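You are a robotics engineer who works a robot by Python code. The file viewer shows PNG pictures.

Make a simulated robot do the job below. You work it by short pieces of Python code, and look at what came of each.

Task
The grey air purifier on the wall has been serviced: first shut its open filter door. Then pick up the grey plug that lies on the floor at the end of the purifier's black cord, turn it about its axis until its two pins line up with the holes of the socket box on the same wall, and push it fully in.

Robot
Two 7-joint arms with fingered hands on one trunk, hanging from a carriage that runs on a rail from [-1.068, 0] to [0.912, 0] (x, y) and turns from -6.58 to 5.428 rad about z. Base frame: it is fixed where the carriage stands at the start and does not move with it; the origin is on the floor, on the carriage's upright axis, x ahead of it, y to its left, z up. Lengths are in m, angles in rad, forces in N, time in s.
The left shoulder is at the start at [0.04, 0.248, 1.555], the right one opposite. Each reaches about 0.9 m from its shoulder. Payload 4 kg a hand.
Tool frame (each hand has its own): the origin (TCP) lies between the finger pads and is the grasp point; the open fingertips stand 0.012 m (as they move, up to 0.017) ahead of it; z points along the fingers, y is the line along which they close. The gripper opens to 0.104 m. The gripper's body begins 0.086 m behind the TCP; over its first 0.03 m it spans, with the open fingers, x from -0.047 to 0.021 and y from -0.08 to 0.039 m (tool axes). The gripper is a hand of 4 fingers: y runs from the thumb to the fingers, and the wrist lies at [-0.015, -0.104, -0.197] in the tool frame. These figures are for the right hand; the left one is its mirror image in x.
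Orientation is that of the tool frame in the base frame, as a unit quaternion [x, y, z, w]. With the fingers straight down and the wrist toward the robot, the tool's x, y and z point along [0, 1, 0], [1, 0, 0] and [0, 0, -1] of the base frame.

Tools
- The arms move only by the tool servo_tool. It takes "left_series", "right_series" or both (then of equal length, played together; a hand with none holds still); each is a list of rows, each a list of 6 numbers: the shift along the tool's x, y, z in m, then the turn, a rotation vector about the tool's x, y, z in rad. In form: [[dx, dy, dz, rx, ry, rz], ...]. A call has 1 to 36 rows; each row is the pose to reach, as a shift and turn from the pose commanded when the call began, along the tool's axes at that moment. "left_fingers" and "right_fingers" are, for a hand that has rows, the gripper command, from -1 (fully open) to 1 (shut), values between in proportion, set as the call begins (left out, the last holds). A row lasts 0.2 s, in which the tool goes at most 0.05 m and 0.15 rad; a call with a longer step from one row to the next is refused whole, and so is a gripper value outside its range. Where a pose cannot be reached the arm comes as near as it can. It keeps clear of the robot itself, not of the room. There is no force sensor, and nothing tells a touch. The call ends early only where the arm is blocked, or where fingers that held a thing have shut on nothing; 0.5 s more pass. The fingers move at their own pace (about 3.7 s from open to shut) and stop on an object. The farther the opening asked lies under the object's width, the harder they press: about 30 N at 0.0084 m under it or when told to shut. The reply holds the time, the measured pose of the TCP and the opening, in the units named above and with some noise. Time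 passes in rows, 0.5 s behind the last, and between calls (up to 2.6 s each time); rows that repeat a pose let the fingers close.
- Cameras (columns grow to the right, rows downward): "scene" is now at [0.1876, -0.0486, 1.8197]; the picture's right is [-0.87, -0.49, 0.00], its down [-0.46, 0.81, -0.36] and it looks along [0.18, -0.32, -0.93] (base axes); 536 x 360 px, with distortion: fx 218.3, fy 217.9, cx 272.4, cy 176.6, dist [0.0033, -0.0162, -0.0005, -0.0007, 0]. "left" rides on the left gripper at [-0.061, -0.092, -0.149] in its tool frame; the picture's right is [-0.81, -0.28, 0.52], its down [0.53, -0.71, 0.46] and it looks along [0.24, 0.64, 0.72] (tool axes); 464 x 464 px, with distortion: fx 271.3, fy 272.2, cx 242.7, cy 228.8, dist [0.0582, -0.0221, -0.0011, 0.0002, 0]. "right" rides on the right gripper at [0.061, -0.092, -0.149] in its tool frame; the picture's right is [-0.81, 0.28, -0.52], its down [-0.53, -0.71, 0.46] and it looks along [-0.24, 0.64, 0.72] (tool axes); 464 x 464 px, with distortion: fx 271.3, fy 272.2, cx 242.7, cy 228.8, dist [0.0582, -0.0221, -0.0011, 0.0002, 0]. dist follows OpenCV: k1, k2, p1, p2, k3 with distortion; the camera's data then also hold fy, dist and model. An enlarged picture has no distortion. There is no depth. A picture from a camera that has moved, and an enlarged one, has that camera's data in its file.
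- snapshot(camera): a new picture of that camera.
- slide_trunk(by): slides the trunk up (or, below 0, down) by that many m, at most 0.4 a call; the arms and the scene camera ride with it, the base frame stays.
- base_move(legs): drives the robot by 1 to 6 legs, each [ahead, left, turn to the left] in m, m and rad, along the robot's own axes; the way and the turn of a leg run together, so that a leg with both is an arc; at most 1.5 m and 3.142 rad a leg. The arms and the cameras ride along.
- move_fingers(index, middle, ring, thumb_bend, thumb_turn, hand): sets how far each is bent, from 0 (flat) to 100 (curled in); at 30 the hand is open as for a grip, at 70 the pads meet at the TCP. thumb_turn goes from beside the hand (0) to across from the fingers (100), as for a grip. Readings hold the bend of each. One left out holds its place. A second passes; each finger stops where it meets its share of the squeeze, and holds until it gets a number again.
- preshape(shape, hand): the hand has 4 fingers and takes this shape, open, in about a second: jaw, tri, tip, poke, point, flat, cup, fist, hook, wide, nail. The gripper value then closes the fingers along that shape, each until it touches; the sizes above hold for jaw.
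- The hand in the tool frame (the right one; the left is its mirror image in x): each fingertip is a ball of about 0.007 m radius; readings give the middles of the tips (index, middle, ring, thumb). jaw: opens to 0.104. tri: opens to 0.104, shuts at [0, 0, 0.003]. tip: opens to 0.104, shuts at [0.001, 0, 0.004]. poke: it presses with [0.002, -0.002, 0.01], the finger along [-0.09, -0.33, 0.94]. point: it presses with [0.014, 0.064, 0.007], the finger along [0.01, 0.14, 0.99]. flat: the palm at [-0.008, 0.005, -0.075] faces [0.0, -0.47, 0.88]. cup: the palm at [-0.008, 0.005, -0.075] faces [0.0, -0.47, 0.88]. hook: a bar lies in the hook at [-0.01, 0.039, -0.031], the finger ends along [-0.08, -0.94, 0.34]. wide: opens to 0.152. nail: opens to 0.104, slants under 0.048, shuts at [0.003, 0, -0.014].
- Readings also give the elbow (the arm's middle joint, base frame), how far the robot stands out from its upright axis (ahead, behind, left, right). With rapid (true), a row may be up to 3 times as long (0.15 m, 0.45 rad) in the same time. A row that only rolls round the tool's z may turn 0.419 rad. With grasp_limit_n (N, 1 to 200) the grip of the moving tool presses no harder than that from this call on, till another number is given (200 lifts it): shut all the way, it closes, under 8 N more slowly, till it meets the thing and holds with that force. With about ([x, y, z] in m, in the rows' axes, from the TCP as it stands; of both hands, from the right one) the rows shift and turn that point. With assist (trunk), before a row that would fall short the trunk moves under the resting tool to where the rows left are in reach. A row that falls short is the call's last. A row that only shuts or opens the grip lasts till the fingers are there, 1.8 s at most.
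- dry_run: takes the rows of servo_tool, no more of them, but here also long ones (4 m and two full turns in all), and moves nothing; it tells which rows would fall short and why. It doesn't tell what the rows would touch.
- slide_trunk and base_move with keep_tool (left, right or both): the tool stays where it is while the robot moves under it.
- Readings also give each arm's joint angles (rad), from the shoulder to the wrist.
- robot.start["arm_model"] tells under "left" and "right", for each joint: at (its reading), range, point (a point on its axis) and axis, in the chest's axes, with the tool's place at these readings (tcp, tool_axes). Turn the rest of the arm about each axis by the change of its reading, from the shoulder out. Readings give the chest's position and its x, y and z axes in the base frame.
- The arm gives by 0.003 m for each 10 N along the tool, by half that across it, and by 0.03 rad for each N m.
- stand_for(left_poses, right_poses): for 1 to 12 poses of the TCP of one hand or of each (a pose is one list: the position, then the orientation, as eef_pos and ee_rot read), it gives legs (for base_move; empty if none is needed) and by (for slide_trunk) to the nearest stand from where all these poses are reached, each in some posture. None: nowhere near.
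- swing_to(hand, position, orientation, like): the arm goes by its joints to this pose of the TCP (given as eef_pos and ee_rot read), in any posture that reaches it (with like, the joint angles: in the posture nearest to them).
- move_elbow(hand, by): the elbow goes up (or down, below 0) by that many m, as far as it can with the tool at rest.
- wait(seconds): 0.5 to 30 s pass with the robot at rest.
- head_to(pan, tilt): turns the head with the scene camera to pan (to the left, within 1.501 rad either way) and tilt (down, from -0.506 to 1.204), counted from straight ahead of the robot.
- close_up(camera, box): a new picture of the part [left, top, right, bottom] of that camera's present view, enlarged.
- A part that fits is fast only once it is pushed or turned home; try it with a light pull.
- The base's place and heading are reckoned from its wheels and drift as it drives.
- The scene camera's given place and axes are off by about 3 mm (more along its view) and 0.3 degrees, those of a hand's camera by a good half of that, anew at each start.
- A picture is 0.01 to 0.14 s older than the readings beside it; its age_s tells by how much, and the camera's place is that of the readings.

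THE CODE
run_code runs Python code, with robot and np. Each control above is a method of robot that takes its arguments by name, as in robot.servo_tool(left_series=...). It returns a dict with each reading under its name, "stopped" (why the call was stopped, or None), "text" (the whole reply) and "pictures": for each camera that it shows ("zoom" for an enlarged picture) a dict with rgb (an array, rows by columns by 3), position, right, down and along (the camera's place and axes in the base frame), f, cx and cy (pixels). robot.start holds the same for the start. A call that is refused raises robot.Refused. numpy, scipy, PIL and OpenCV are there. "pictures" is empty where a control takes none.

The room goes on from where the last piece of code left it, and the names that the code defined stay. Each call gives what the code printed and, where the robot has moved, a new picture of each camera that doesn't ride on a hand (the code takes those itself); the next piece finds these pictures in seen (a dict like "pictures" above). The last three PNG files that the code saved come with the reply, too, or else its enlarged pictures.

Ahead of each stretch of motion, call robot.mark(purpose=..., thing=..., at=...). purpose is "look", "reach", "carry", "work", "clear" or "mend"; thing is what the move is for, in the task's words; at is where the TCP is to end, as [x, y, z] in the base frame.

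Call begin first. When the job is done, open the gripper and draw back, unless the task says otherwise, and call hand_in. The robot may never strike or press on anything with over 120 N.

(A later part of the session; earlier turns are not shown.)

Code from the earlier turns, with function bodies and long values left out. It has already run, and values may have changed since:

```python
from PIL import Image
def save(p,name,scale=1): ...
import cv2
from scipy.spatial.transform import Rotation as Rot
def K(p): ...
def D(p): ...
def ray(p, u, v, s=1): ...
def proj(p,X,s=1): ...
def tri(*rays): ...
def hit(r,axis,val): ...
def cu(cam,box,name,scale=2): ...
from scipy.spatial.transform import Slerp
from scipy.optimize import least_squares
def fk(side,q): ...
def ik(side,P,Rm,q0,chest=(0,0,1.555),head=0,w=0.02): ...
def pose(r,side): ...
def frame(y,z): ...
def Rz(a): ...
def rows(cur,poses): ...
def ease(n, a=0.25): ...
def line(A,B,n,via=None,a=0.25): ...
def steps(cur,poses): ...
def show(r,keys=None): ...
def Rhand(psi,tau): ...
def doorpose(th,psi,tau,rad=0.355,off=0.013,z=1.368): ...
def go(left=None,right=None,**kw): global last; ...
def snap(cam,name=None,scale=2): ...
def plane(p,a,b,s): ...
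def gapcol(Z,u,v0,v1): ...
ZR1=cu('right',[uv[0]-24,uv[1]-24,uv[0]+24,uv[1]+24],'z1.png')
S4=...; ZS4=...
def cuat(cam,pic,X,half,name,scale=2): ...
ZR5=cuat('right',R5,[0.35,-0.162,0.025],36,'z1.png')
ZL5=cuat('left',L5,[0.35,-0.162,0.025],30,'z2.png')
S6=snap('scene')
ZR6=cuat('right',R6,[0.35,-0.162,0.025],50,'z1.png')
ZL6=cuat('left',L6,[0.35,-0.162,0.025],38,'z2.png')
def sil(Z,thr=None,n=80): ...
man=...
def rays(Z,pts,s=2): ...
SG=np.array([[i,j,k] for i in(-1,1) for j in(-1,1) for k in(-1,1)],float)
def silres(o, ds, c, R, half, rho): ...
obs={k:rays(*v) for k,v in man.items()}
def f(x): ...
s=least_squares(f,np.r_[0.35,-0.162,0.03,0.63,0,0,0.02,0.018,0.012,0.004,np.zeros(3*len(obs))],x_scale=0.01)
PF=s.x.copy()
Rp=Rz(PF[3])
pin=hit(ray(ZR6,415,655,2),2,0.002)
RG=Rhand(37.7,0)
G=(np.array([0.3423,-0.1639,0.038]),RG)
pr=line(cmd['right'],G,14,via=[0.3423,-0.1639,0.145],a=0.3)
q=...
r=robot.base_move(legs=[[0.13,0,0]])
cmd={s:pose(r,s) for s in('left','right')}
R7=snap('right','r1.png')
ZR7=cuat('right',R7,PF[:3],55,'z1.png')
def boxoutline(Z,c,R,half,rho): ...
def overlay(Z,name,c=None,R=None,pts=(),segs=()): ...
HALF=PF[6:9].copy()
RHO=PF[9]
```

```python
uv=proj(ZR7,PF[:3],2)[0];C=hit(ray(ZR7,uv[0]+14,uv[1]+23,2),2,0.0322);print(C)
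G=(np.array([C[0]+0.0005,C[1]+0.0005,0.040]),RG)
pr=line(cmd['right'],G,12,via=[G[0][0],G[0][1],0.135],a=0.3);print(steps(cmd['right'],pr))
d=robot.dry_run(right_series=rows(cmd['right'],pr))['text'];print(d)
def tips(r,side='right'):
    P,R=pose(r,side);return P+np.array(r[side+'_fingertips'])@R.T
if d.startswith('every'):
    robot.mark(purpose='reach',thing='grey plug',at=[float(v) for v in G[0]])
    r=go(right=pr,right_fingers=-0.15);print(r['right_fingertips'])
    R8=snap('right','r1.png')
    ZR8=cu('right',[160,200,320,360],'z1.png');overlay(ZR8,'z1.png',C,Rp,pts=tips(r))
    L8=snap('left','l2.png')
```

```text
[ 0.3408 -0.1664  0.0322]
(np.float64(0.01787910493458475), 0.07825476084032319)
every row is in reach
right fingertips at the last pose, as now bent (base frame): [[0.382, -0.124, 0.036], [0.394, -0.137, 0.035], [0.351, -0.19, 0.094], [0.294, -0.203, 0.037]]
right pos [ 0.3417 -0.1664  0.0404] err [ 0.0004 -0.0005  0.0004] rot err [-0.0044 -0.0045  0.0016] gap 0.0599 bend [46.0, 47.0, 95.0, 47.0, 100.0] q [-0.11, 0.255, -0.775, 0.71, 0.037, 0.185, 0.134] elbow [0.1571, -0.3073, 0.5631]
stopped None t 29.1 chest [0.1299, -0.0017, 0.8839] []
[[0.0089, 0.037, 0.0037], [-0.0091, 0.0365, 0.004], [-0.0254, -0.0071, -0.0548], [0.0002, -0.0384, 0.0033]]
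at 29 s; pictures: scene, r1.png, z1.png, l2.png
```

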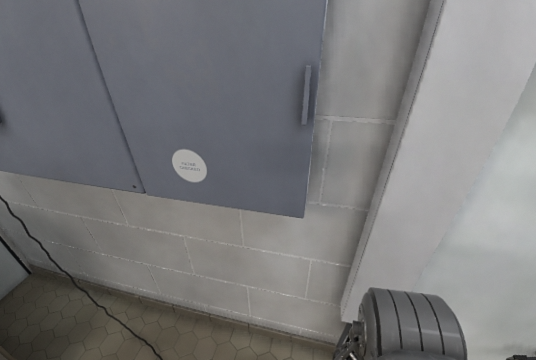

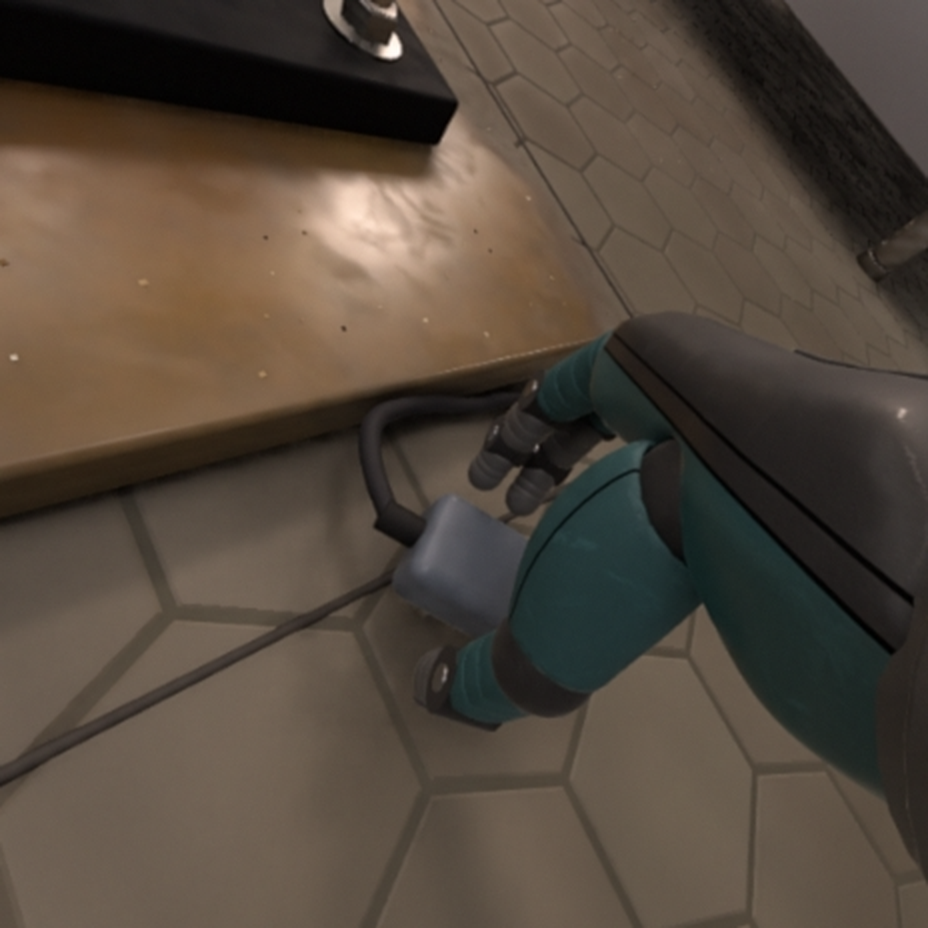

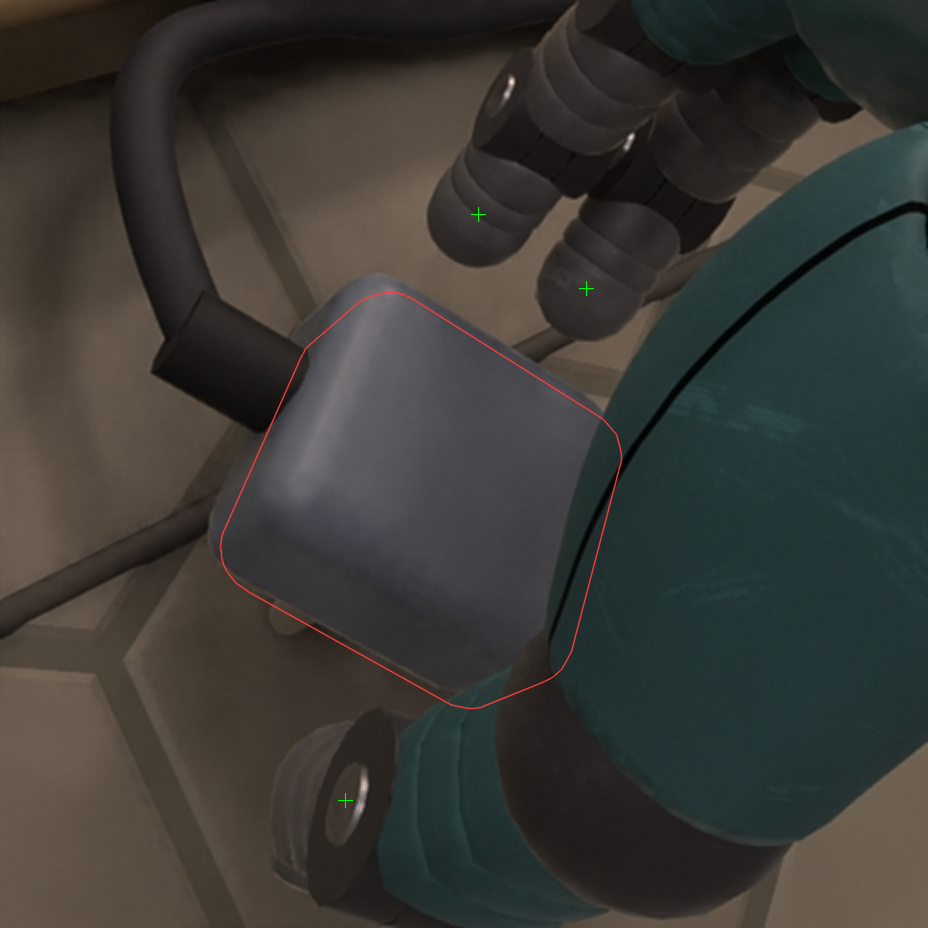

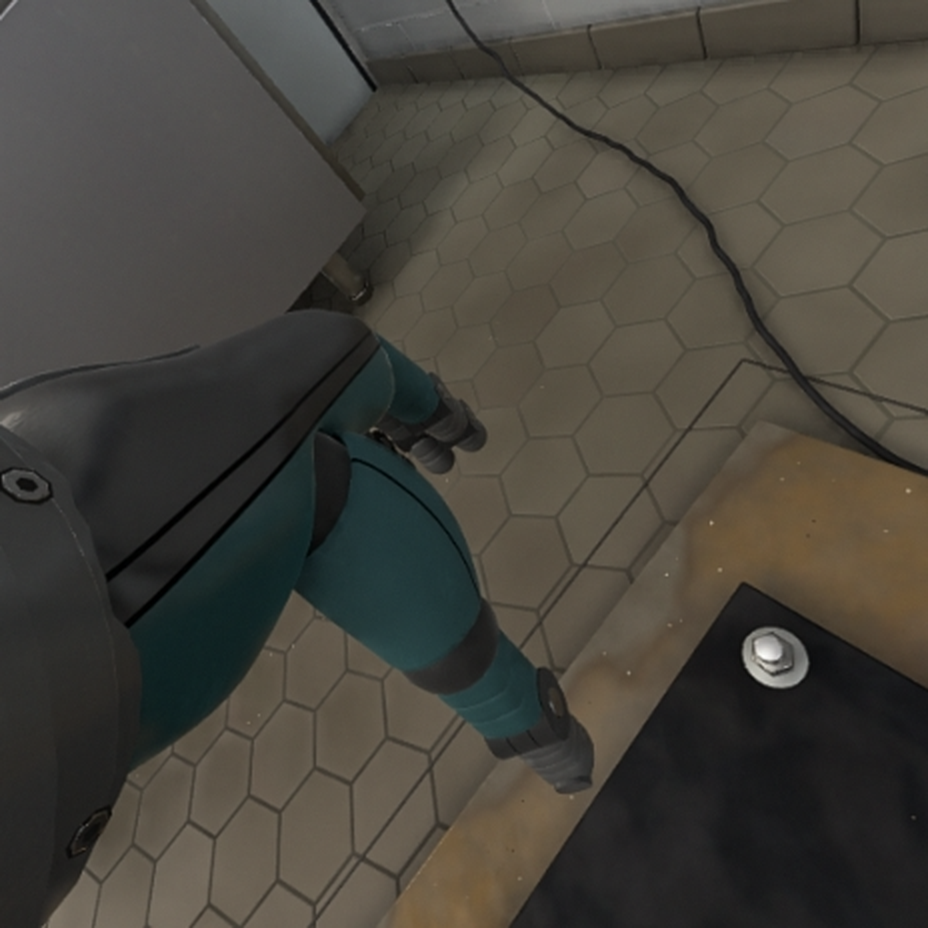

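```python
pts8=[(297,330),(325,304),(355,279),(380,272),(405,283),(450,312),(500,342),(560,378),(590,397),(252,433),(232,465),(213,505),(208,535),(220,566),(245,588),(330,630),(400,667),(440,688)]
o,ds=rays(ZR8,pts8)
def f(x): return np.r_[silres(o,ds,x[:3],Rz(x[3]),HALF,RHO)/0.0003,(x[2]-0.0322)/0.001,(x[3]-PF[3])/0.02]
s=least_squares(f,np.r_[C,PF[3]],x_scale=0.01);print(s.x,np.degrees(s.x[3]),np.sqrt((s.fun**2).mean()))
P,R=pose(r,'right');print('in tool',R.T@(s.x[:3]-P), 'cam in tool',R.T@(ZR8['position']-P))
C8=s.x[:3]
```

```text
[ 0.3392 -0.1643  0.0341  0.669 ] 38.32824572656639 0.8214313002270612
in tool [ 0.0032 -0.0007  0.0063] cam in tool [ 0.0618 -0.0926 -0.1495]
at 29 s; pictures: none, as the robot has not moved
```

```python
P,R=cmd['right'];G2=(P+R@[0.0025,0,0.002],R)
robot.mark(purpose='reach',thing='grey plug',at=[float(v) for v in G2[0]])
r=go(right=[G2]*6,right_fingers=1);print(r['right_fingertips']);print(r['text'][-400:])
ZR9=cu('right',[160,200,320,360],'z1.png');overlay(ZR9,'z1.png',C8,Rp,pts=tips(r))
```

```text
right pos [ 0.3394 -0.1656  0.0372] err [-0.0004 -0.0016 -0.0008] rot err [-0.0045 -0.     -0.0002] gap 0.0299 bend [59.0, 60.0, 97.0, 57.0, 100.0] q [-0.108, 0.241, -0.768, 0.689, 0.035, 0.194, 0.127] elbow [0.1544, -0.3052, 0.5651]
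stopped None t 30.7 chest [0.1298, -0.0016, 0.8839] []
[[0.0082, 0.0211, 0.004], [-0.0088, 0.0212, 0.0031], [-0.0245, -0.0075, -0.0575], [0.0014, -0.0241, 0.0036]]
0.035, 0.194, 0.127]
right_elbow: [0.1544, -0.3052, 0.5651]
right joints allow a turn about the tool's z of: [0.698, -0.873]
trunk travel left (down, up): [-0.007, 0.756]
robot x, y, heading: [0.127, 0.0033, -0.006]
stands out: [0.388, 0.094, 0.556, 0.382]
chest position: [0.1298, -0.0016, 0.8839]
chest axes: [[1.0, 0.0, -0.0001], [0.0, 1.0, 0.0], [0.0001, 0.0, 1.0]]
head pan, tilt: [-1.349, 0.55]
at 31 s; pictures: scene, z1.png
```

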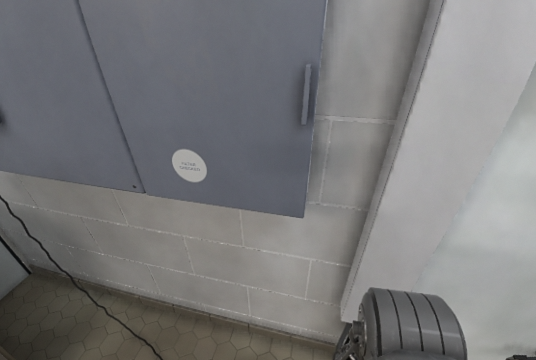

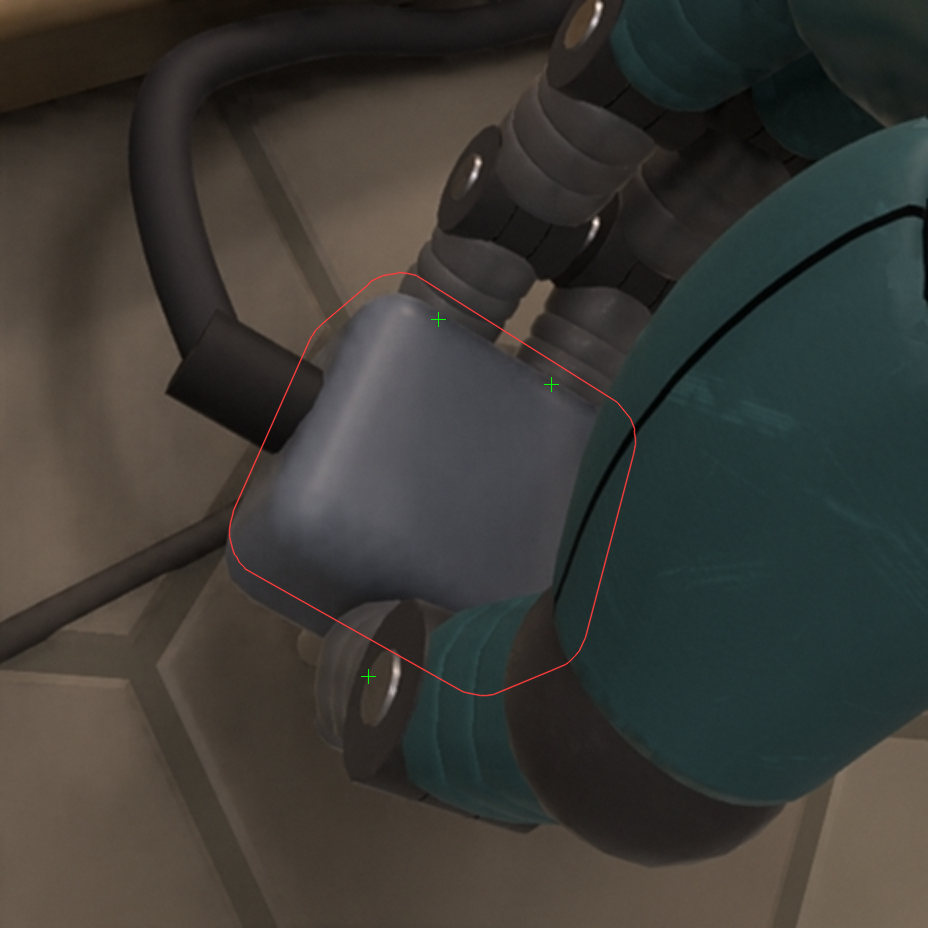

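```python
RI=frame([1,0,0],[0,-1,0]);SK=np.array([-0.118,-0.515,1.272])
q0=np.array(r['right_joint angles']);c0=np.array(r['chest position'])
for bx,bh,cz in((0.13,-1.57,1.555),(0.13,-1.57,1.50),(0.13,-1.8,1.50),(0.13,-1.9,1.45),(0.05,-1.75,1.5)):
    print('stand',bx,bh,cz)
    Cz=Rz(-bh);A=(cmd['right'][0]-c0,cmd['right'][1])
    B=(Cz@(SK+[0,0.10,0]-[bx,0,cz]),Cz@RI);E=(Cz@(SK+[0,0.015,0]-[bx,0,cz]),Cz@RI)
    q=q0
    for i,(P,R) in enumerate(line(A,B,30,a=0.01)+line(B,E,5,a=0.01)):
        q,e,pts=ik('right',P,R,q,chest=(0,0,0))
        if i%5==4: print(P,q,round(e,4),pts[3])
```

```text
stand 0.13 -1.57 1.555
[ 0.2441 -0.1767 -0.7521] [-0.4241  0.343  -0.4867  1.2944 -0.133   0.0206 -0.1133] 0.0 [-0.063  -0.3438 -0.294 ]
[ 0.2783 -0.191  -0.6583] [-0.605   0.383  -0.3519  1.6349 -0.2716  0.0064 -0.2541] 0.0 [-0.1097 -0.3597 -0.2672]
[ 0.3124 -0.2053 -0.5644] [-0.7198  0.4372 -0.2569  1.8817 -0.3741  0.0469 -0.3612] 0.0 [-0.1336 -0.3785 -0.2431]
[ 0.3465 -0.2197 -0.4706] [-0.7864  0.5143 -0.1601  2.0692 -0.4457  0.1137 -0.44  ] 0.0 [-0.1402 -0.4036 -0.2227]
[ 0.3807 -0.234  -0.3768] [-0.809   0.612  -0.0388  2.2057 -0.4885  0.1968 -0.4874] 0.0 [-0.1315 -0.4337 -0.206 ]
[ 0.4148 -0.2483 -0.283 ] [-0.7819  0.7218  0.1118  2.2837 -0.5046  0.2986 -0.5026] 0.0 [-0.1084 -0.4652 -0.1927]
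[ 0.4998 -0.2484 -0.283 ] [-0.4095  0.8309 -0.0973  2.1036 -0.482   0.2142 -0.4055] 0.0 [-0.0199 -0.4858 -0.2149]
stand 0.13 -1.57 1.5
[ 0.2441 -0.1767 -0.7429] [-0.4437  0.3592 -0.485   1.344  -0.1371 -0.0053 -0.1023] 0.0 [-0.068  -0.3489 -0.2905]
[ 0.2783 -0.191  -0.6399] [-0.6351  0.4124 -0.3506  1.7133 -0.277  -0.0375 -0.2318] 0.0 [-0.1157 -0.3686 -0.2598]
[ 0.3124 -0.2053 -0.537 ] [-0.7589  0.4823 -0.2501  1.9846 -0.378  -0.015  -0.3283] 0.0 [-0.1386 -0.392  -0.2316]
[ 0.3465 -0.2197 -0.434 ] [-0.8348  0.5785 -0.1359  2.1934 -0.4434  0.0337 -0.3941] 0.0 [-0.1426 -0.4222 -0.2064]
[ 0.3807 -0.234  -0.331 ] [-0.87    0.6976  0.0239  2.3446 -0.4723  0.1006 -0.4216] 0.0 [-0.1299 -0.4572 -0.1835]
[ 0.4148 -0.2483 -0.228 ] [-0.8585  0.8262  0.2377  2.4233 -0.4673  0.1939 -0.4063] 0.0 [-0.1029 -0.4918 -0.1628]
[ 0.4998 -0.2484 -0.228 ] [-0.4303  0.9695 -0.0312  2.2293 -0.4189  0.1051 -0.3257] 0.0 [-0.009  -0.5153 -0.1804]
stand 0.13 -1.8 1.5
[ 0.2517 -0.1598 -0.7429] [-0.4031  0.3625 -0.5334  1.3197 -0.1272  0.0145 -0.0968] 0.0 [-0.0569 -0.3487 -0.2945]
[ 0.2935 -0.1573 -0.6399] [-0.545   0.4372 -0.447   1.6741 -0.2562 -0.0191 -0.2236] 0.0 [-0.0916 -0.3736 -0.2705]
[ 0.3352 -0.1548 -0.537 ] [-0.5996  0.5412 -0.4053  1.9319 -0.3475 -0.0152 -0.3139] 0.0 [-0.0972 -0.405  -0.2506]
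[ 0.377  -0.1523 -0.434 ] [-0.5748  0.6838 -0.3739  2.1251 -0.4032  0.0017 -0.3699] 0.0 [-0.0766 -0.4445 -0.2326]
[ 0.4187 -0.1497 -0.331 ] [-0.464   0.8576 -0.3411  2.254  -0.4238  0.0356 -0.3863] 0.0 [-0.0326 -0.4869 -0.2098]
[ 0.4605 -0.1472 -0.228 ] [-0.249   1.0307 -0.3258  2.2999 -0.4226  0.1145 -0.3621] 0.0 [ 0.025  -0.5215 -0.1771]
[ 0.5433 -0.1279 -0.228 ] [ 0.2445  0.9794 -0.6868  2.0732 -0.4205  0.089  -0.2622] 0.0001 [ 0.1107 -0.5067 -0.1855]
stand 0.13 -1.9 1.45
[ 0.2538 -0.152  -0.7346] [-0.4041  0.3775 -0.5519  1.3539 -0.1262  0.0004 -0.0864] 0.0 [-0.0569 -0.3529 -0.293 ]
[ 0.2976 -0.1417 -0.6233] [-0.5301  0.4715 -0.488   1.7265 -0.2499 -0.0493 -0.2045] 0.0 [-0.0861 -0.3828 -0.2687]
[ 0.3414 -0.1314 -0.5119] [-0.5491  0.6014 -0.4741  1.9977 -0.3293 -0.0697 -0.2867] 0.0 [-0.0805 -0.4202 -0.2492]
[ 0.3853 -0.1211 -0.4006] [-0.4546  0.7752 -0.485   2.197  -0.359  -0.082  -0.335 ] 0.0 [-0.0418 -0.4651 -0.2292]
[ 0.4291 -0.1108 -0.2893] [-0.2158  0.9748 -0.5314  2.3173 -0.3333 -0.0677 -0.3458] 0.0 [ 0.0241 -0.508  -0.1962]
[ 0.4729 -0.1005 -0.178 ] [ 0.2202  1.1433 -0.685   2.3298 -0.2852  0.0206 -0.3139] 0.0001 [ 0.0964 -0.5354 -0.1434]
[ 0.5533 -0.073  -0.178 ] [ 0.6674  0.9977 -1.0274  2.0804 -0.2536  0.023  -0.2601] 0.0001 [ 0.175  -0.5066 -0.1458]
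stand 0.05 -1.75 1.5
[ 0.248  -0.1505 -0.7429] [-0.4195  0.3285 -0.5135  1.3245 -0.1457  0.0002 -0.115 ] 0.0 [-0.0627 -0.3386 -0.2958]
[ 0.2861 -0.1387 -0.6399] [-0.5712  0.3667 -0.435   1.6815 -0.2945 -0.0447 -0.2551] 0.0 [-0.1028 -0.3525 -0.2737]
[ 0.3241 -0.1268 -0.537 ] [-0.629   0.4399 -0.4205  1.9441 -0.4038 -0.0587 -0.3611] 0.0 [-0.1132 -0.375  -0.2582]
[ 0.3622 -0.115  -0.434 ] [-0.5932  0.5638 -0.4362  2.1483 -0.471  -0.0774 -0.4372] 0.0 [-0.0941 -0.4107 -0.2487]
[ 0.4002 -0.1032 -0.331 ] [-0.4419  0.7383 -0.4747  2.2995 -0.483  -0.1068 -0.4815] 0.0 [-0.042  -0.4562 -0.2372]
[ 0.4383 -0.0913 -0.228 ] [-0.1453  0.9342 -0.5518  2.3816 -0.43   -0.1137 -0.4969] 0.0 [ 0.036  -0.4996 -0.2075]
[ 0.5219 -0.0762 -0.228 ] [ 0.2624  0.8777 -0.7861  2.1558 -0.3069 -0.1206 -0.4781] 0.0 [ 0.119  -0.4839 -0.2108]
at 31 s; pictures: none, as the robot has not moved
```

```python
print('duct front',tri(ray(S4,748,872,2.5),ray(S6,304,311)),tri(ray(S4,835,893,2.5),ray(S6,346,321)))
A=cmd['right'];Rfin=Rz(1.57)@RI
Rm=Slerp([0,1],Rot.from_matrix([A[1],Rfin]))(0.4).as_matrix()
M=(c0+np.array([0.29,-0.195,-0.60]),Rm)
pr=line(A,M,14,via=A[0]+[0,0,0.12],a=0.35)
sl=Slerp([0,1],Rot.from_matrix([A[1],Rm]));pr=[(p[0],sl(min(1,s)**1.5).as_matrix()) for p,s in zip(pr,ease(14,0.35))]
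print(steps(A,pr))
d=robot.dry_run(right_series=rows(cmd['right'],pr))['text'];print(d)
if d.startswith('every'):
    robot.mark(purpose='carry',thing='grey plug',at=[float(v) for v in M[0]])
    r=go(right=pr);print(r['right_fingertips'],r['stands out'])
    R10=snap('right','r1.png')
    ZR10=cu('right',[160,200,320,360],'z1.png')
```

```text
duct front (array([ 0.1586, -0.5283,  0.3563]), [0.0011372064980317775, 0.0011372064980317393]) (array([ 0.0025, -0.5415,  0.3257]), [0.0016655985777039913, 0.0016655985777038892])
(np.float64(0.030013864036492043), 0.09488840117827768)
every row is in reach
right fingertips at the last pose, as now bent (base frame): [[0.428, -0.175, 0.279], [0.439, -0.184, 0.29], [0.399, -0.205, 0.343], [0.409, -0.216, 0.276]]
right pos [ 0.4196 -0.1968  0.2833] err [-0.0002 -0.0002 -0.0006] rot err [-0.0034  0.0024  0.0063] gap 0.0252 bend [59.0, 60.0, 100.0, 56.0, 100.0] q [-0.686, 0.44, -0.314, 1.822, -0.351, -0.03, -0.248] elbow [0.0066, -0.3765, 0.6361]
stopped None t 33.8 chest [0.1298, -0.0015, 0.8839] []
[[0.0082, 0.0211, 0.004], [-0.0105, 0.0214, 0.0039], [-0.0246, -0.0038, -0.066], [0.0013, -0.0224, 0.0028]] [0.388, 0.206, 0.556, 0.453]
at 34 s; pictures: scene, r1.png, z1.png
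```

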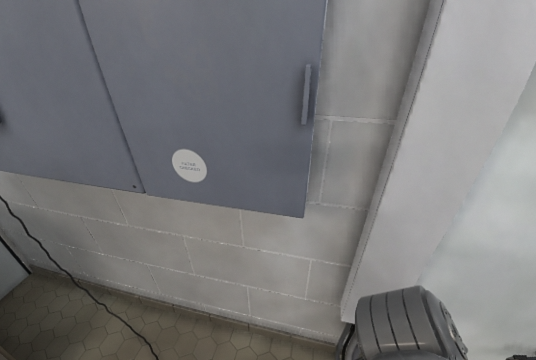

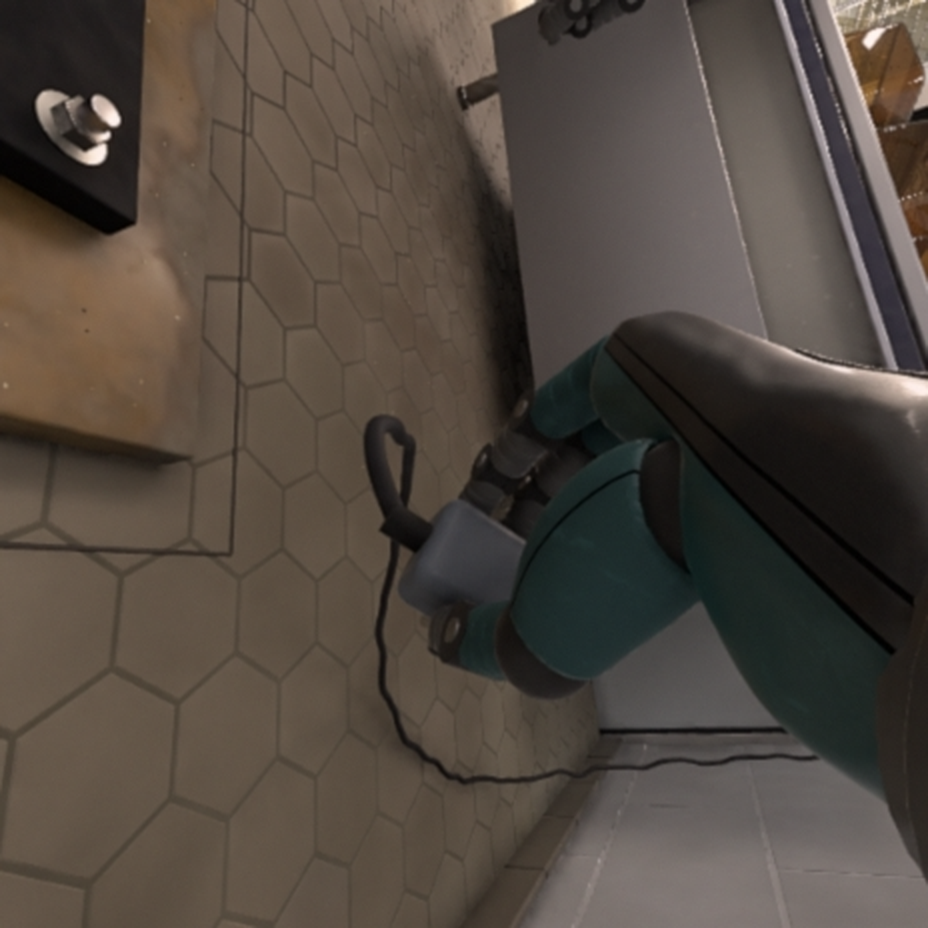

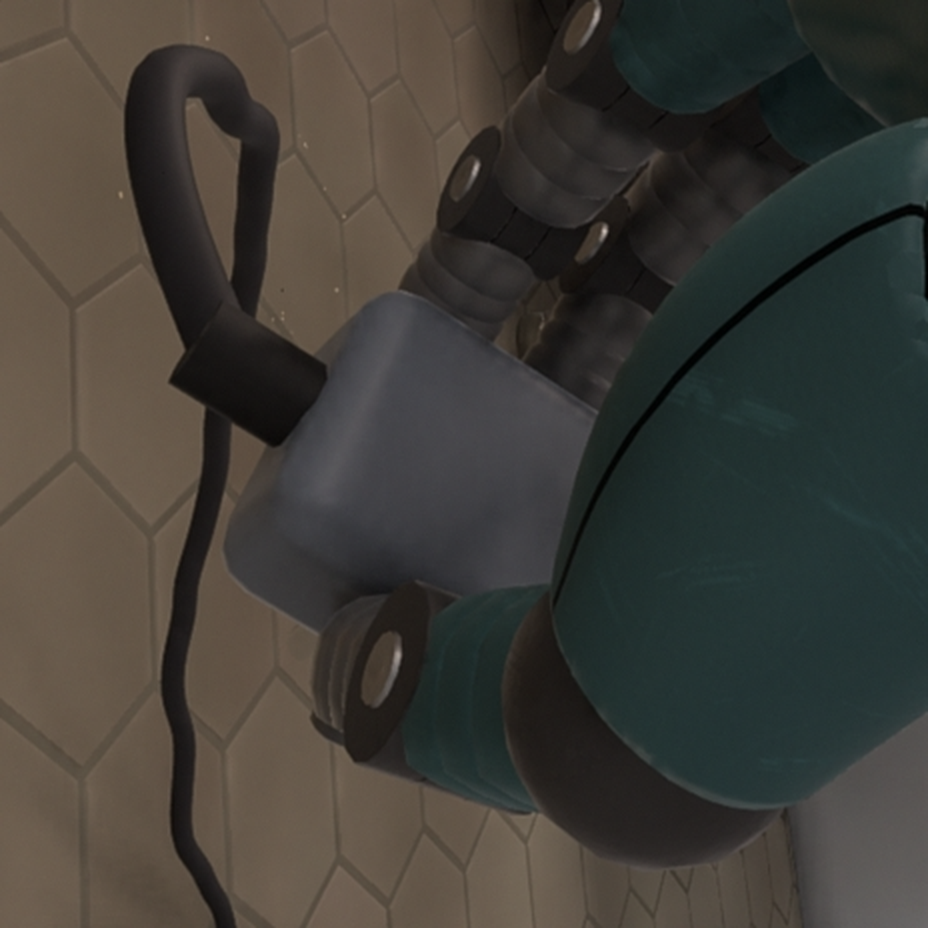

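```python
_,_,pts=fk('right',r['right_joint angles']);print(pts+np.array(r['chest position']))
assert (pts[5]+np.array(r['chest position']))[1]>-0.385
robot.mark(purpose='carry',thing='grey plug',at=[0.42,-0.197,0.913])
r=robot.slide_trunk(by=0.4);print(r['stopped'],r['right_finger_gap'])
if not r['stopped']:
    r=robot.slide_trunk(by=0.23);print(r['stopped'],r['right_finger_gap'])
if not r['stopped']:
    robot.mark(purpose='carry',thing='grey plug',at=[-0.065,-0.29,0.913])
    r=robot.base_move(legs=[[0,0,-1.57]]);print(r['stopped'],r['right_finger_gap'])
if not r['stopped']:
    robot.mark(purpose='look',thing='socket box',at=list(r['right_eef_pos']))
    r=robot.head_to(pan=-0.6,tilt=0.95)
last=r;show(r);cmd={s:pose(r,s) for s in('left','right')}
S11=snap('scene','s2.png',2.5);R11=snap('right','r1.png');L11=snap('left','l2.png')
```

```text
[[ 0.1698 -0.178   0.8839]
 [ 0.1698 -0.2498  0.8839]
 [ 0.114  -0.2912  0.8158]
 [ 0.0039 -0.3793  0.6351]
 [ 0.0789 -0.3475  0.5517]
 [ 0.2641 -0.2576  0.4302]
 [ 0.3063 -0.2379  0.4011]]
None 0.0241
None 0.0242
None 0.0242
stopped None
time_s 48.7
left_eef_pos [0.2634, -0.3085, 0.9601]
left_ee_rot [0.978, -0.21, 0.0, -0.001]
left_finger_gap 0.1037
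left_shape jaw
left_bend [30.0, 30.0, 30.0, 30.0, 97.0]
left_fingertips [[-0.006, 0.0584, 0.003], [0.0104, 0.0588, 0.0045], [0.028, 0.0598, 0.0007], [0.0005, -0.0591, 0.0012]]
left_joint angles [0.435, 0.927, -1.532, 2.046, -0.162, -0.866, 1.265]
left_elbow [0.6208, -0.1313, 1.3173]
right_eef_pos [-0.0627, -0.2942, 0.9131]
right_ee_rot [0.839, 0.443, -0.224, 0.224]
right_finger_gap 0.0242
right_shape tri
right_bend [59.0, 60.0, 100.0, 57.0, 100.0]
right_fingertips [[0.0101, 0.0209, 0.0036], [-0.0091, 0.0211, 0.004], [-0.0246, -0.0038, -0.066], [0.0023, -0.0238, 0.0029]]
right_joint angles [-0.688, 0.438, -0.314, 1.822, -0.307, -0.03, -0.293]
right_elbow [-0.2494, 0.1236, 1.263]
trunk travel left (down, up) [-0.636, 0.127]
robot x, y, heading [0.1322, 0.0009, -1.557]
stands out [0.388, 0.207, 0.556, 0.452]
chest position [0.1294, 0.0004, 1.5148]
chest axes [[0.011, -0.9999, 0.0], [0.9999, 0.011, 0.0001], [-0.0001, 0.0, 1.0]]
head pan, tilt [-0.6, 0.948]
at 49 s; pictures: scene, s2.png, r1.png, l2.png
```

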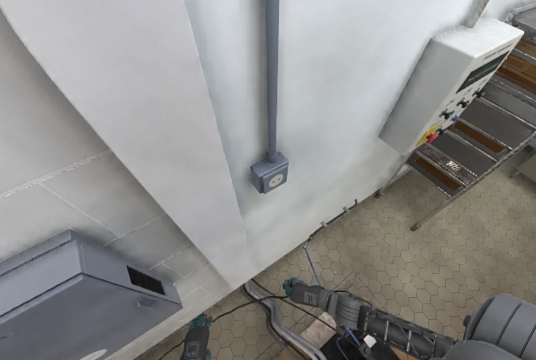

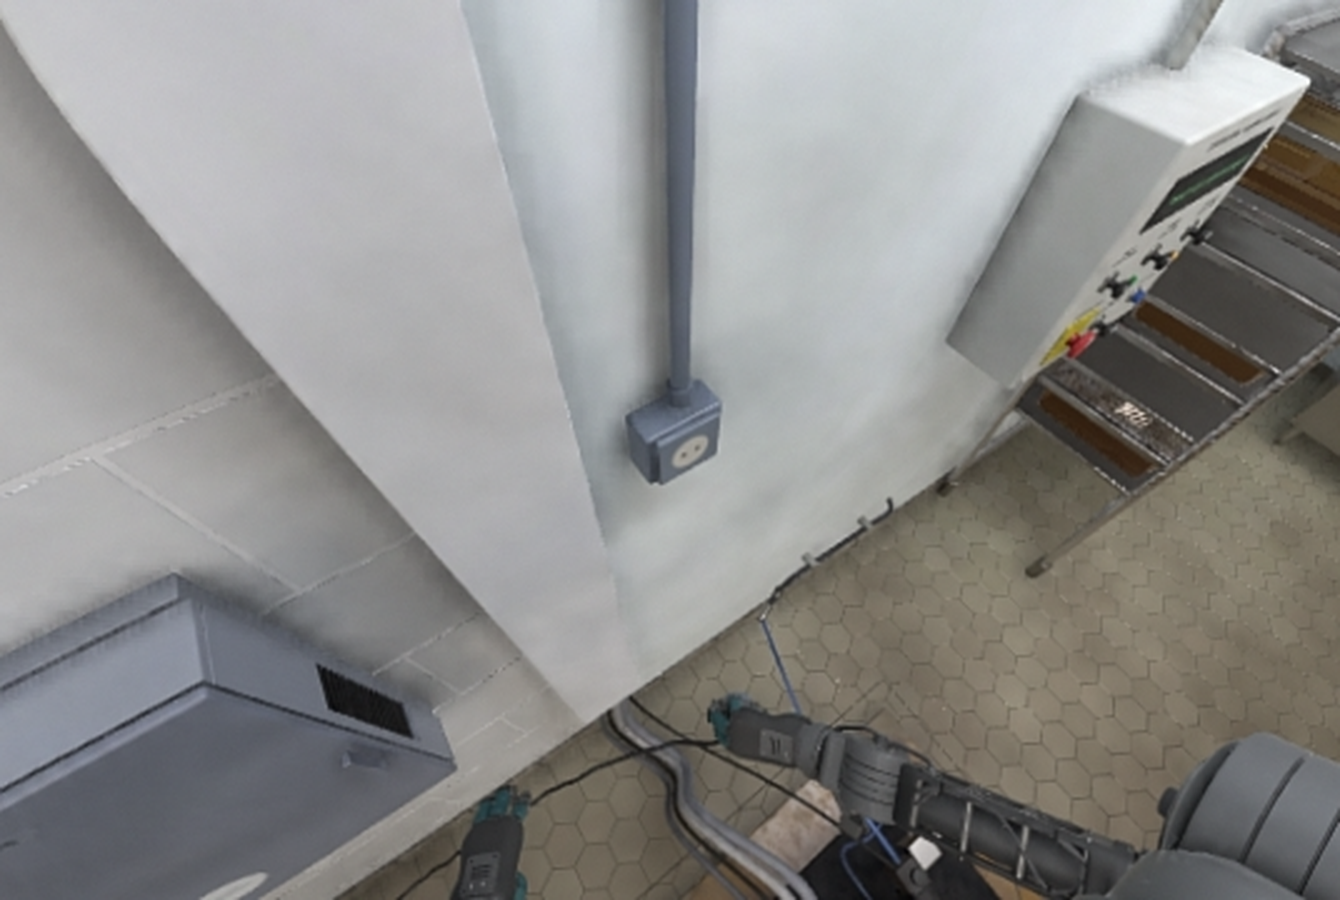

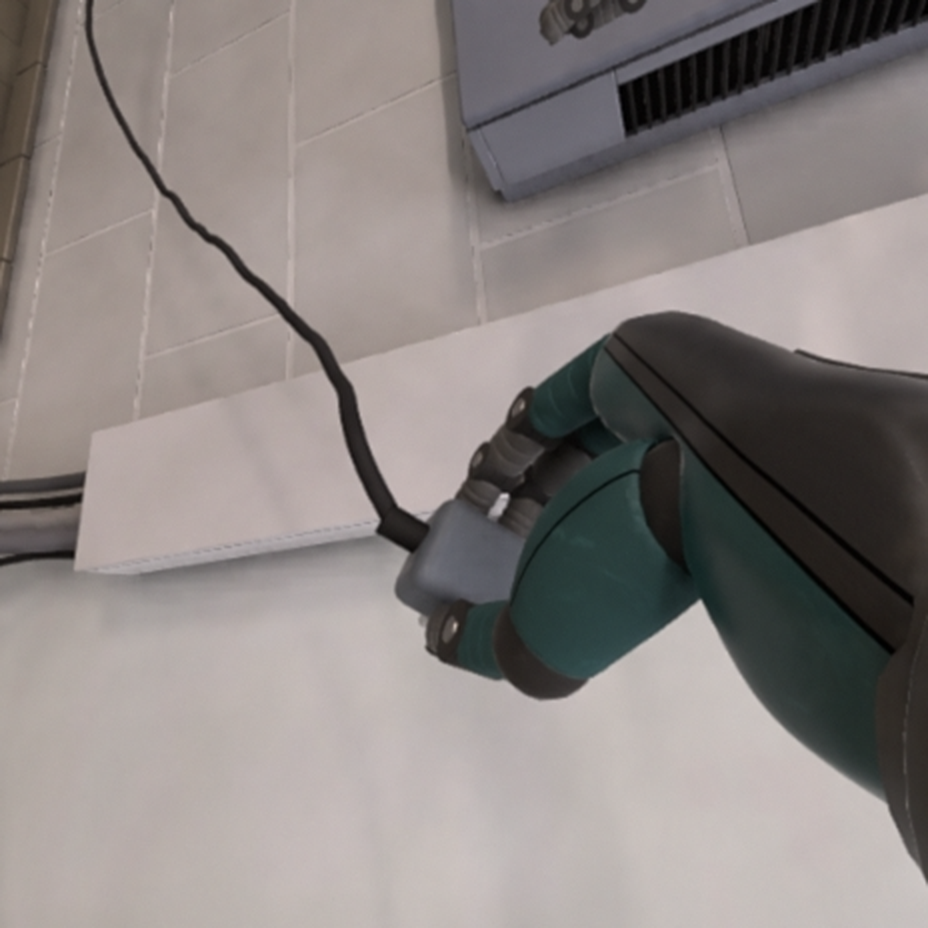

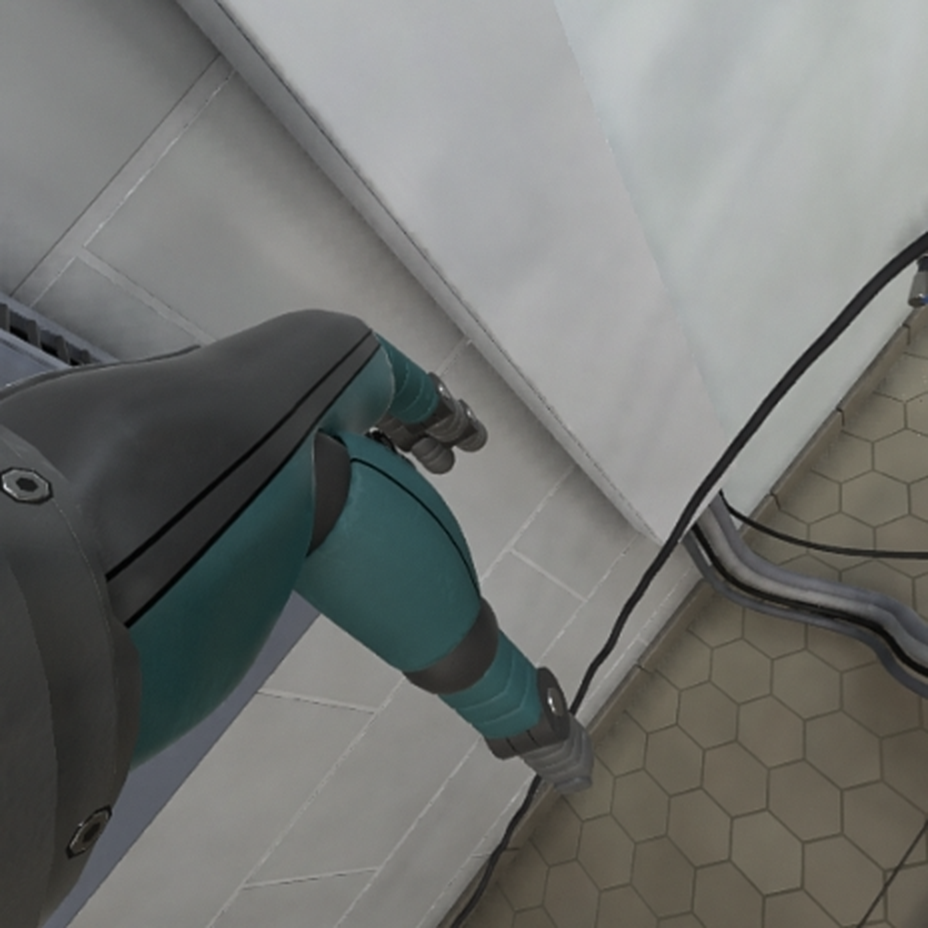

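```python
ZS11=cuat('scene',S11,SK,26,'z1.png')
def blobs(Z,thr,amin=15,amax=3000):
    g=np.array(Z['rgb']).astype(np.float32).mean(2);m=(g<thr).astype(np.uint8)
    k,lab,st,ce=cv2.connectedComponentsWithStats(m)
    return [(ce[i],st[i,4]) for i in range(1,k) if amin<st[i,4]<amax]
def disc(Z):
    im=np.array(Z['rgb']).astype(np.float32);m=((im[...,0]-im[...,2])>2).astype(np.uint8)
    m=cv2.morphologyEx(m,cv2.MORPH_OPEN,np.ones((3,3),np.uint8))
    cs=cv2.findContours(m,cv2.RETR_EXTERNAL,cv2.CHAIN_APPROX_NONE)[0]
    return [(cv2.fitEllipse(c),c[:,0]) for c in cs if len(c)>100]
print(blobs(ZS4,70),blobs(ZS11,70))
print([d[0] for d in disc(ZS4)],[d[0] for d in disc(ZS11)])
ZS11b=cu('scene',[0,215,200,350],'z2.png')
ZR11=cu('right',[160,200,320,360],'z3.png')
```

```text
scene [275.6484 180.8735]
[(array([82.6182, 13.8727]), np.int32(110)), (array([361.9726,   0.6438]), np.int32(73)), (array([57.5936, 82.689 ]), np.int32(283)), (array([52.8511, 81.5319]), np.int32(282)), (array([260.7707, 146.9756]), np.int32(205)), (array([323.3349, 153.9234]), np.int32(209))] [(array([202.8288,  33.3599]), np.int32(2448)), (array([234.1818,   1.25  ]), np.int32(44)), (array([313.36,  74.68]), np.int32(25)), (array([97.1667, 79.2222]), np.int32(18)), (array([ 98.4719, 141.8046]), np.int32(481)), (array([222.8387, 122.9677]), np.int32(31)), (array([175.4345, 206.9769]), np.int32(1733)), (array([290.8246, 165.3158]), np.int32(57)), (array([253.7627, 185.8644]), np.int32(59))]
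[((126.29549407958984, 253.34341430664062), (75.94711303710938, 126.84034729003906), 84.31293487548828), ((293.9604797363281, 148.71875), (113.01278686523438, 182.6822509765625), 75.08879852294922)] [((271.75274658203125, 174.88531494140625), (53.152366638183594, 117.27853393554688), 50.52911376953125)]
at 49 s; pictures: z1.png, z2.png, z3.png
```

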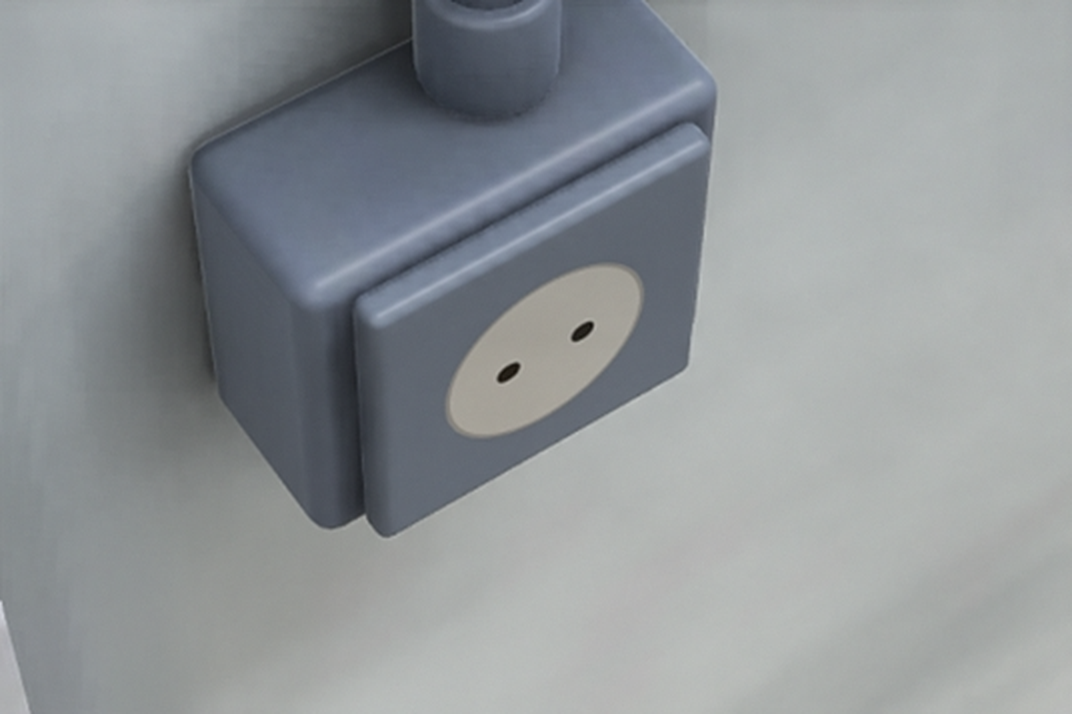

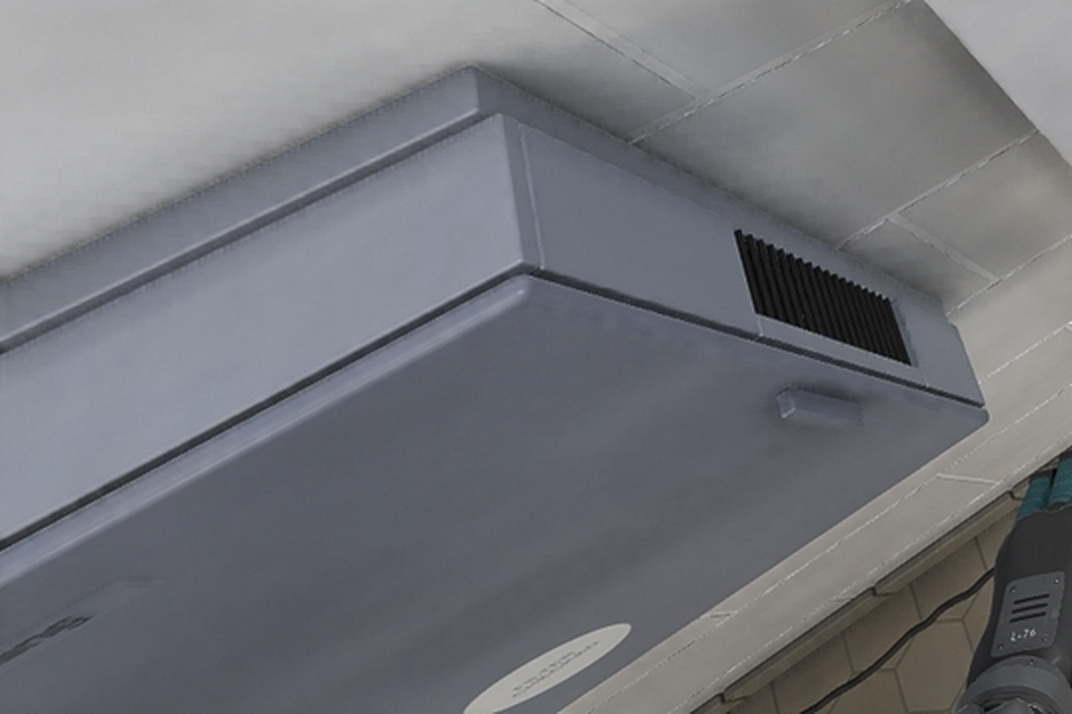

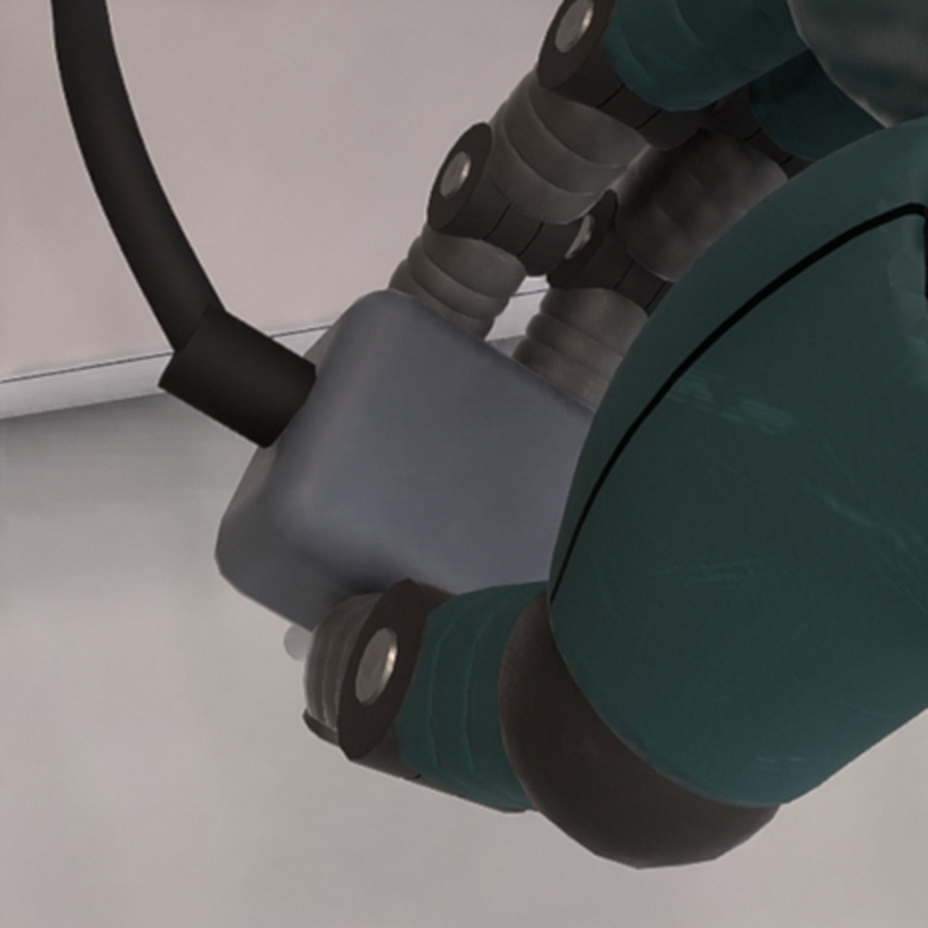

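```python
h1=tri(ray(ZS4,260.77,146.98),ray(ZS11,253.76,185.86));h2=tri(ray(ZS4,323.33,153.92),ray(ZS11,290.82,165.32));print(h1,h2)
a=hit(ray(ZS4,260.77,146.98),1,-0.5145);b=hit(ray(ZS4,323.33,153.92),1,-0.5145);print('old frame',a,b)
a=hit(ray(ZS11,253.76,185.86),2,1.2715);b=hit(ray(ZS11,290.82,165.32),2,1.2715);print('now',a,b,np.degrees(np.arctan2(*(a-b)[[1,0]])))
# wall direction from the dark gap above the door
g=np.array(ZS11b['rgb']).astype(float).mean(2);E=[]
for u in range(10,250,10):
    v0=int(272-u*(272-134)/260);col=g[v0-8:v0+8,u];w=np.maximum(col.mean()-col,0)**2
    E.append(hit(ray(ZS11b,u,v0-8+(w*np.arange(16)).sum()/w.sum()),2,1.39))
E=np.array(E);k=np.polyfit(E[:,0],E[:,1],1);print('wall slope',k,np.degrees(k[0]))
SK=(a+b)/2
B=(SK+[0,0.085,0],RI)
pr=line(cmd['right'],B,17,via=[-0.10,-0.33,1.22],a=0.3);print(steps(cmd['right'],pr))
print(robot.dry_run(right_series=rows(cmd['right'],pr+[(SK+[0,0.05,0],RI),(SK+[0,0.005,0],RI)]))['text'])
print({k:v for k,v in ZR11.items() if k in('f','cx','cy')},{k:v for k,v in ZR10.items() if k in('f','cx','cy')})
```

```text
(array([-0.1104, -0.515 ,  1.2718]), [0.00021382869411968686, 0.00021382869411967442]) (array([-0.1295, -0.515 ,  1.2718]), [0.0002126721028525083, 0.00021267210285271459])
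old frame [-0.1103 -0.5145  1.2721] [-0.1294 -0.5145  1.2721]
now [-0.1104 -0.5153  1.2715] [-0.1295 -0.5153  1.2715] -0.015049376010105583
wall slope [ 0.0013 -0.4762] 0.07346367726554859
(np.float64(0.042211542405709034), 0.08840485193015196)
every row is in reach
right fingertips at the last pose, as now bent (base frame): [[-0.101, -0.513, 1.262], [-0.101, -0.513, 1.281], [-0.126, -0.443, 1.296], [-0.146, -0.512, 1.269]]
{'f': 791.4, 'cx': 239.7, 'cy': 84.9} {'f': 791.4, 'cx': 239.7, 'cy': 84.9}
at 49 s; pictures: scene
```

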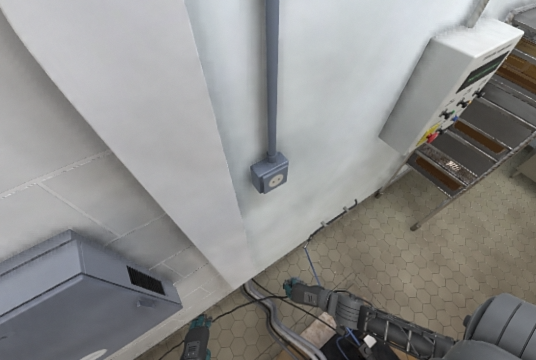

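```python
H1=np.array([-0.1104,-0.515,1.2718]);H2=np.array([-0.1295,-0.515,1.2718]);SK=(H1+H2)/2
B=(SK+[0.0015,0.07,0.001],RI)
pr=line(cmd['right'],B,17,via=[-0.105,-0.33,1.25],a=0.3);print(steps(cmd['right'],pr))
robot.mark(purpose='carry',thing='grey plug',at=[float(v) for v in B[0]])
r=go(right=pr);print(r['right_fingertips'])
S12=snap('scene');R12=snap('right','r1.png')
ZS12=cuat('scene',S12,SK+[0,0.035,0],26,'z1.png')
ZR12=cu('right',[140,220,300,380],'z2.png')
```

```text
(np.float64(0.044901744261136044), 0.08840485193015196)
right pos [-0.1202 -0.4437  1.2732] err [-0.0018  0.0013  0.0004] rot err [0.    0.002 0.002] gap 0.0241 bend [59.0, 60.0, 100.0, 57.0, 100.0] q [-0.733, 0.855, 0.154, 2.335, -0.431, 0.183, -0.429] elbow [-0.3691, 0.0723, 1.3374]
stopped None t 52.4 chest [0.1294, 0.0005, 1.5148] []
[[0.0101, 0.0209, 0.0036], [-0.008, 0.0209, 0.0035], [-0.0246, -0.0038, -0.066], [0.0019, -0.024, 0.0025]]
scene [283.2034 188.9514]
at 53 s; pictures: scene, r1.png, z1.png, z2.png
```

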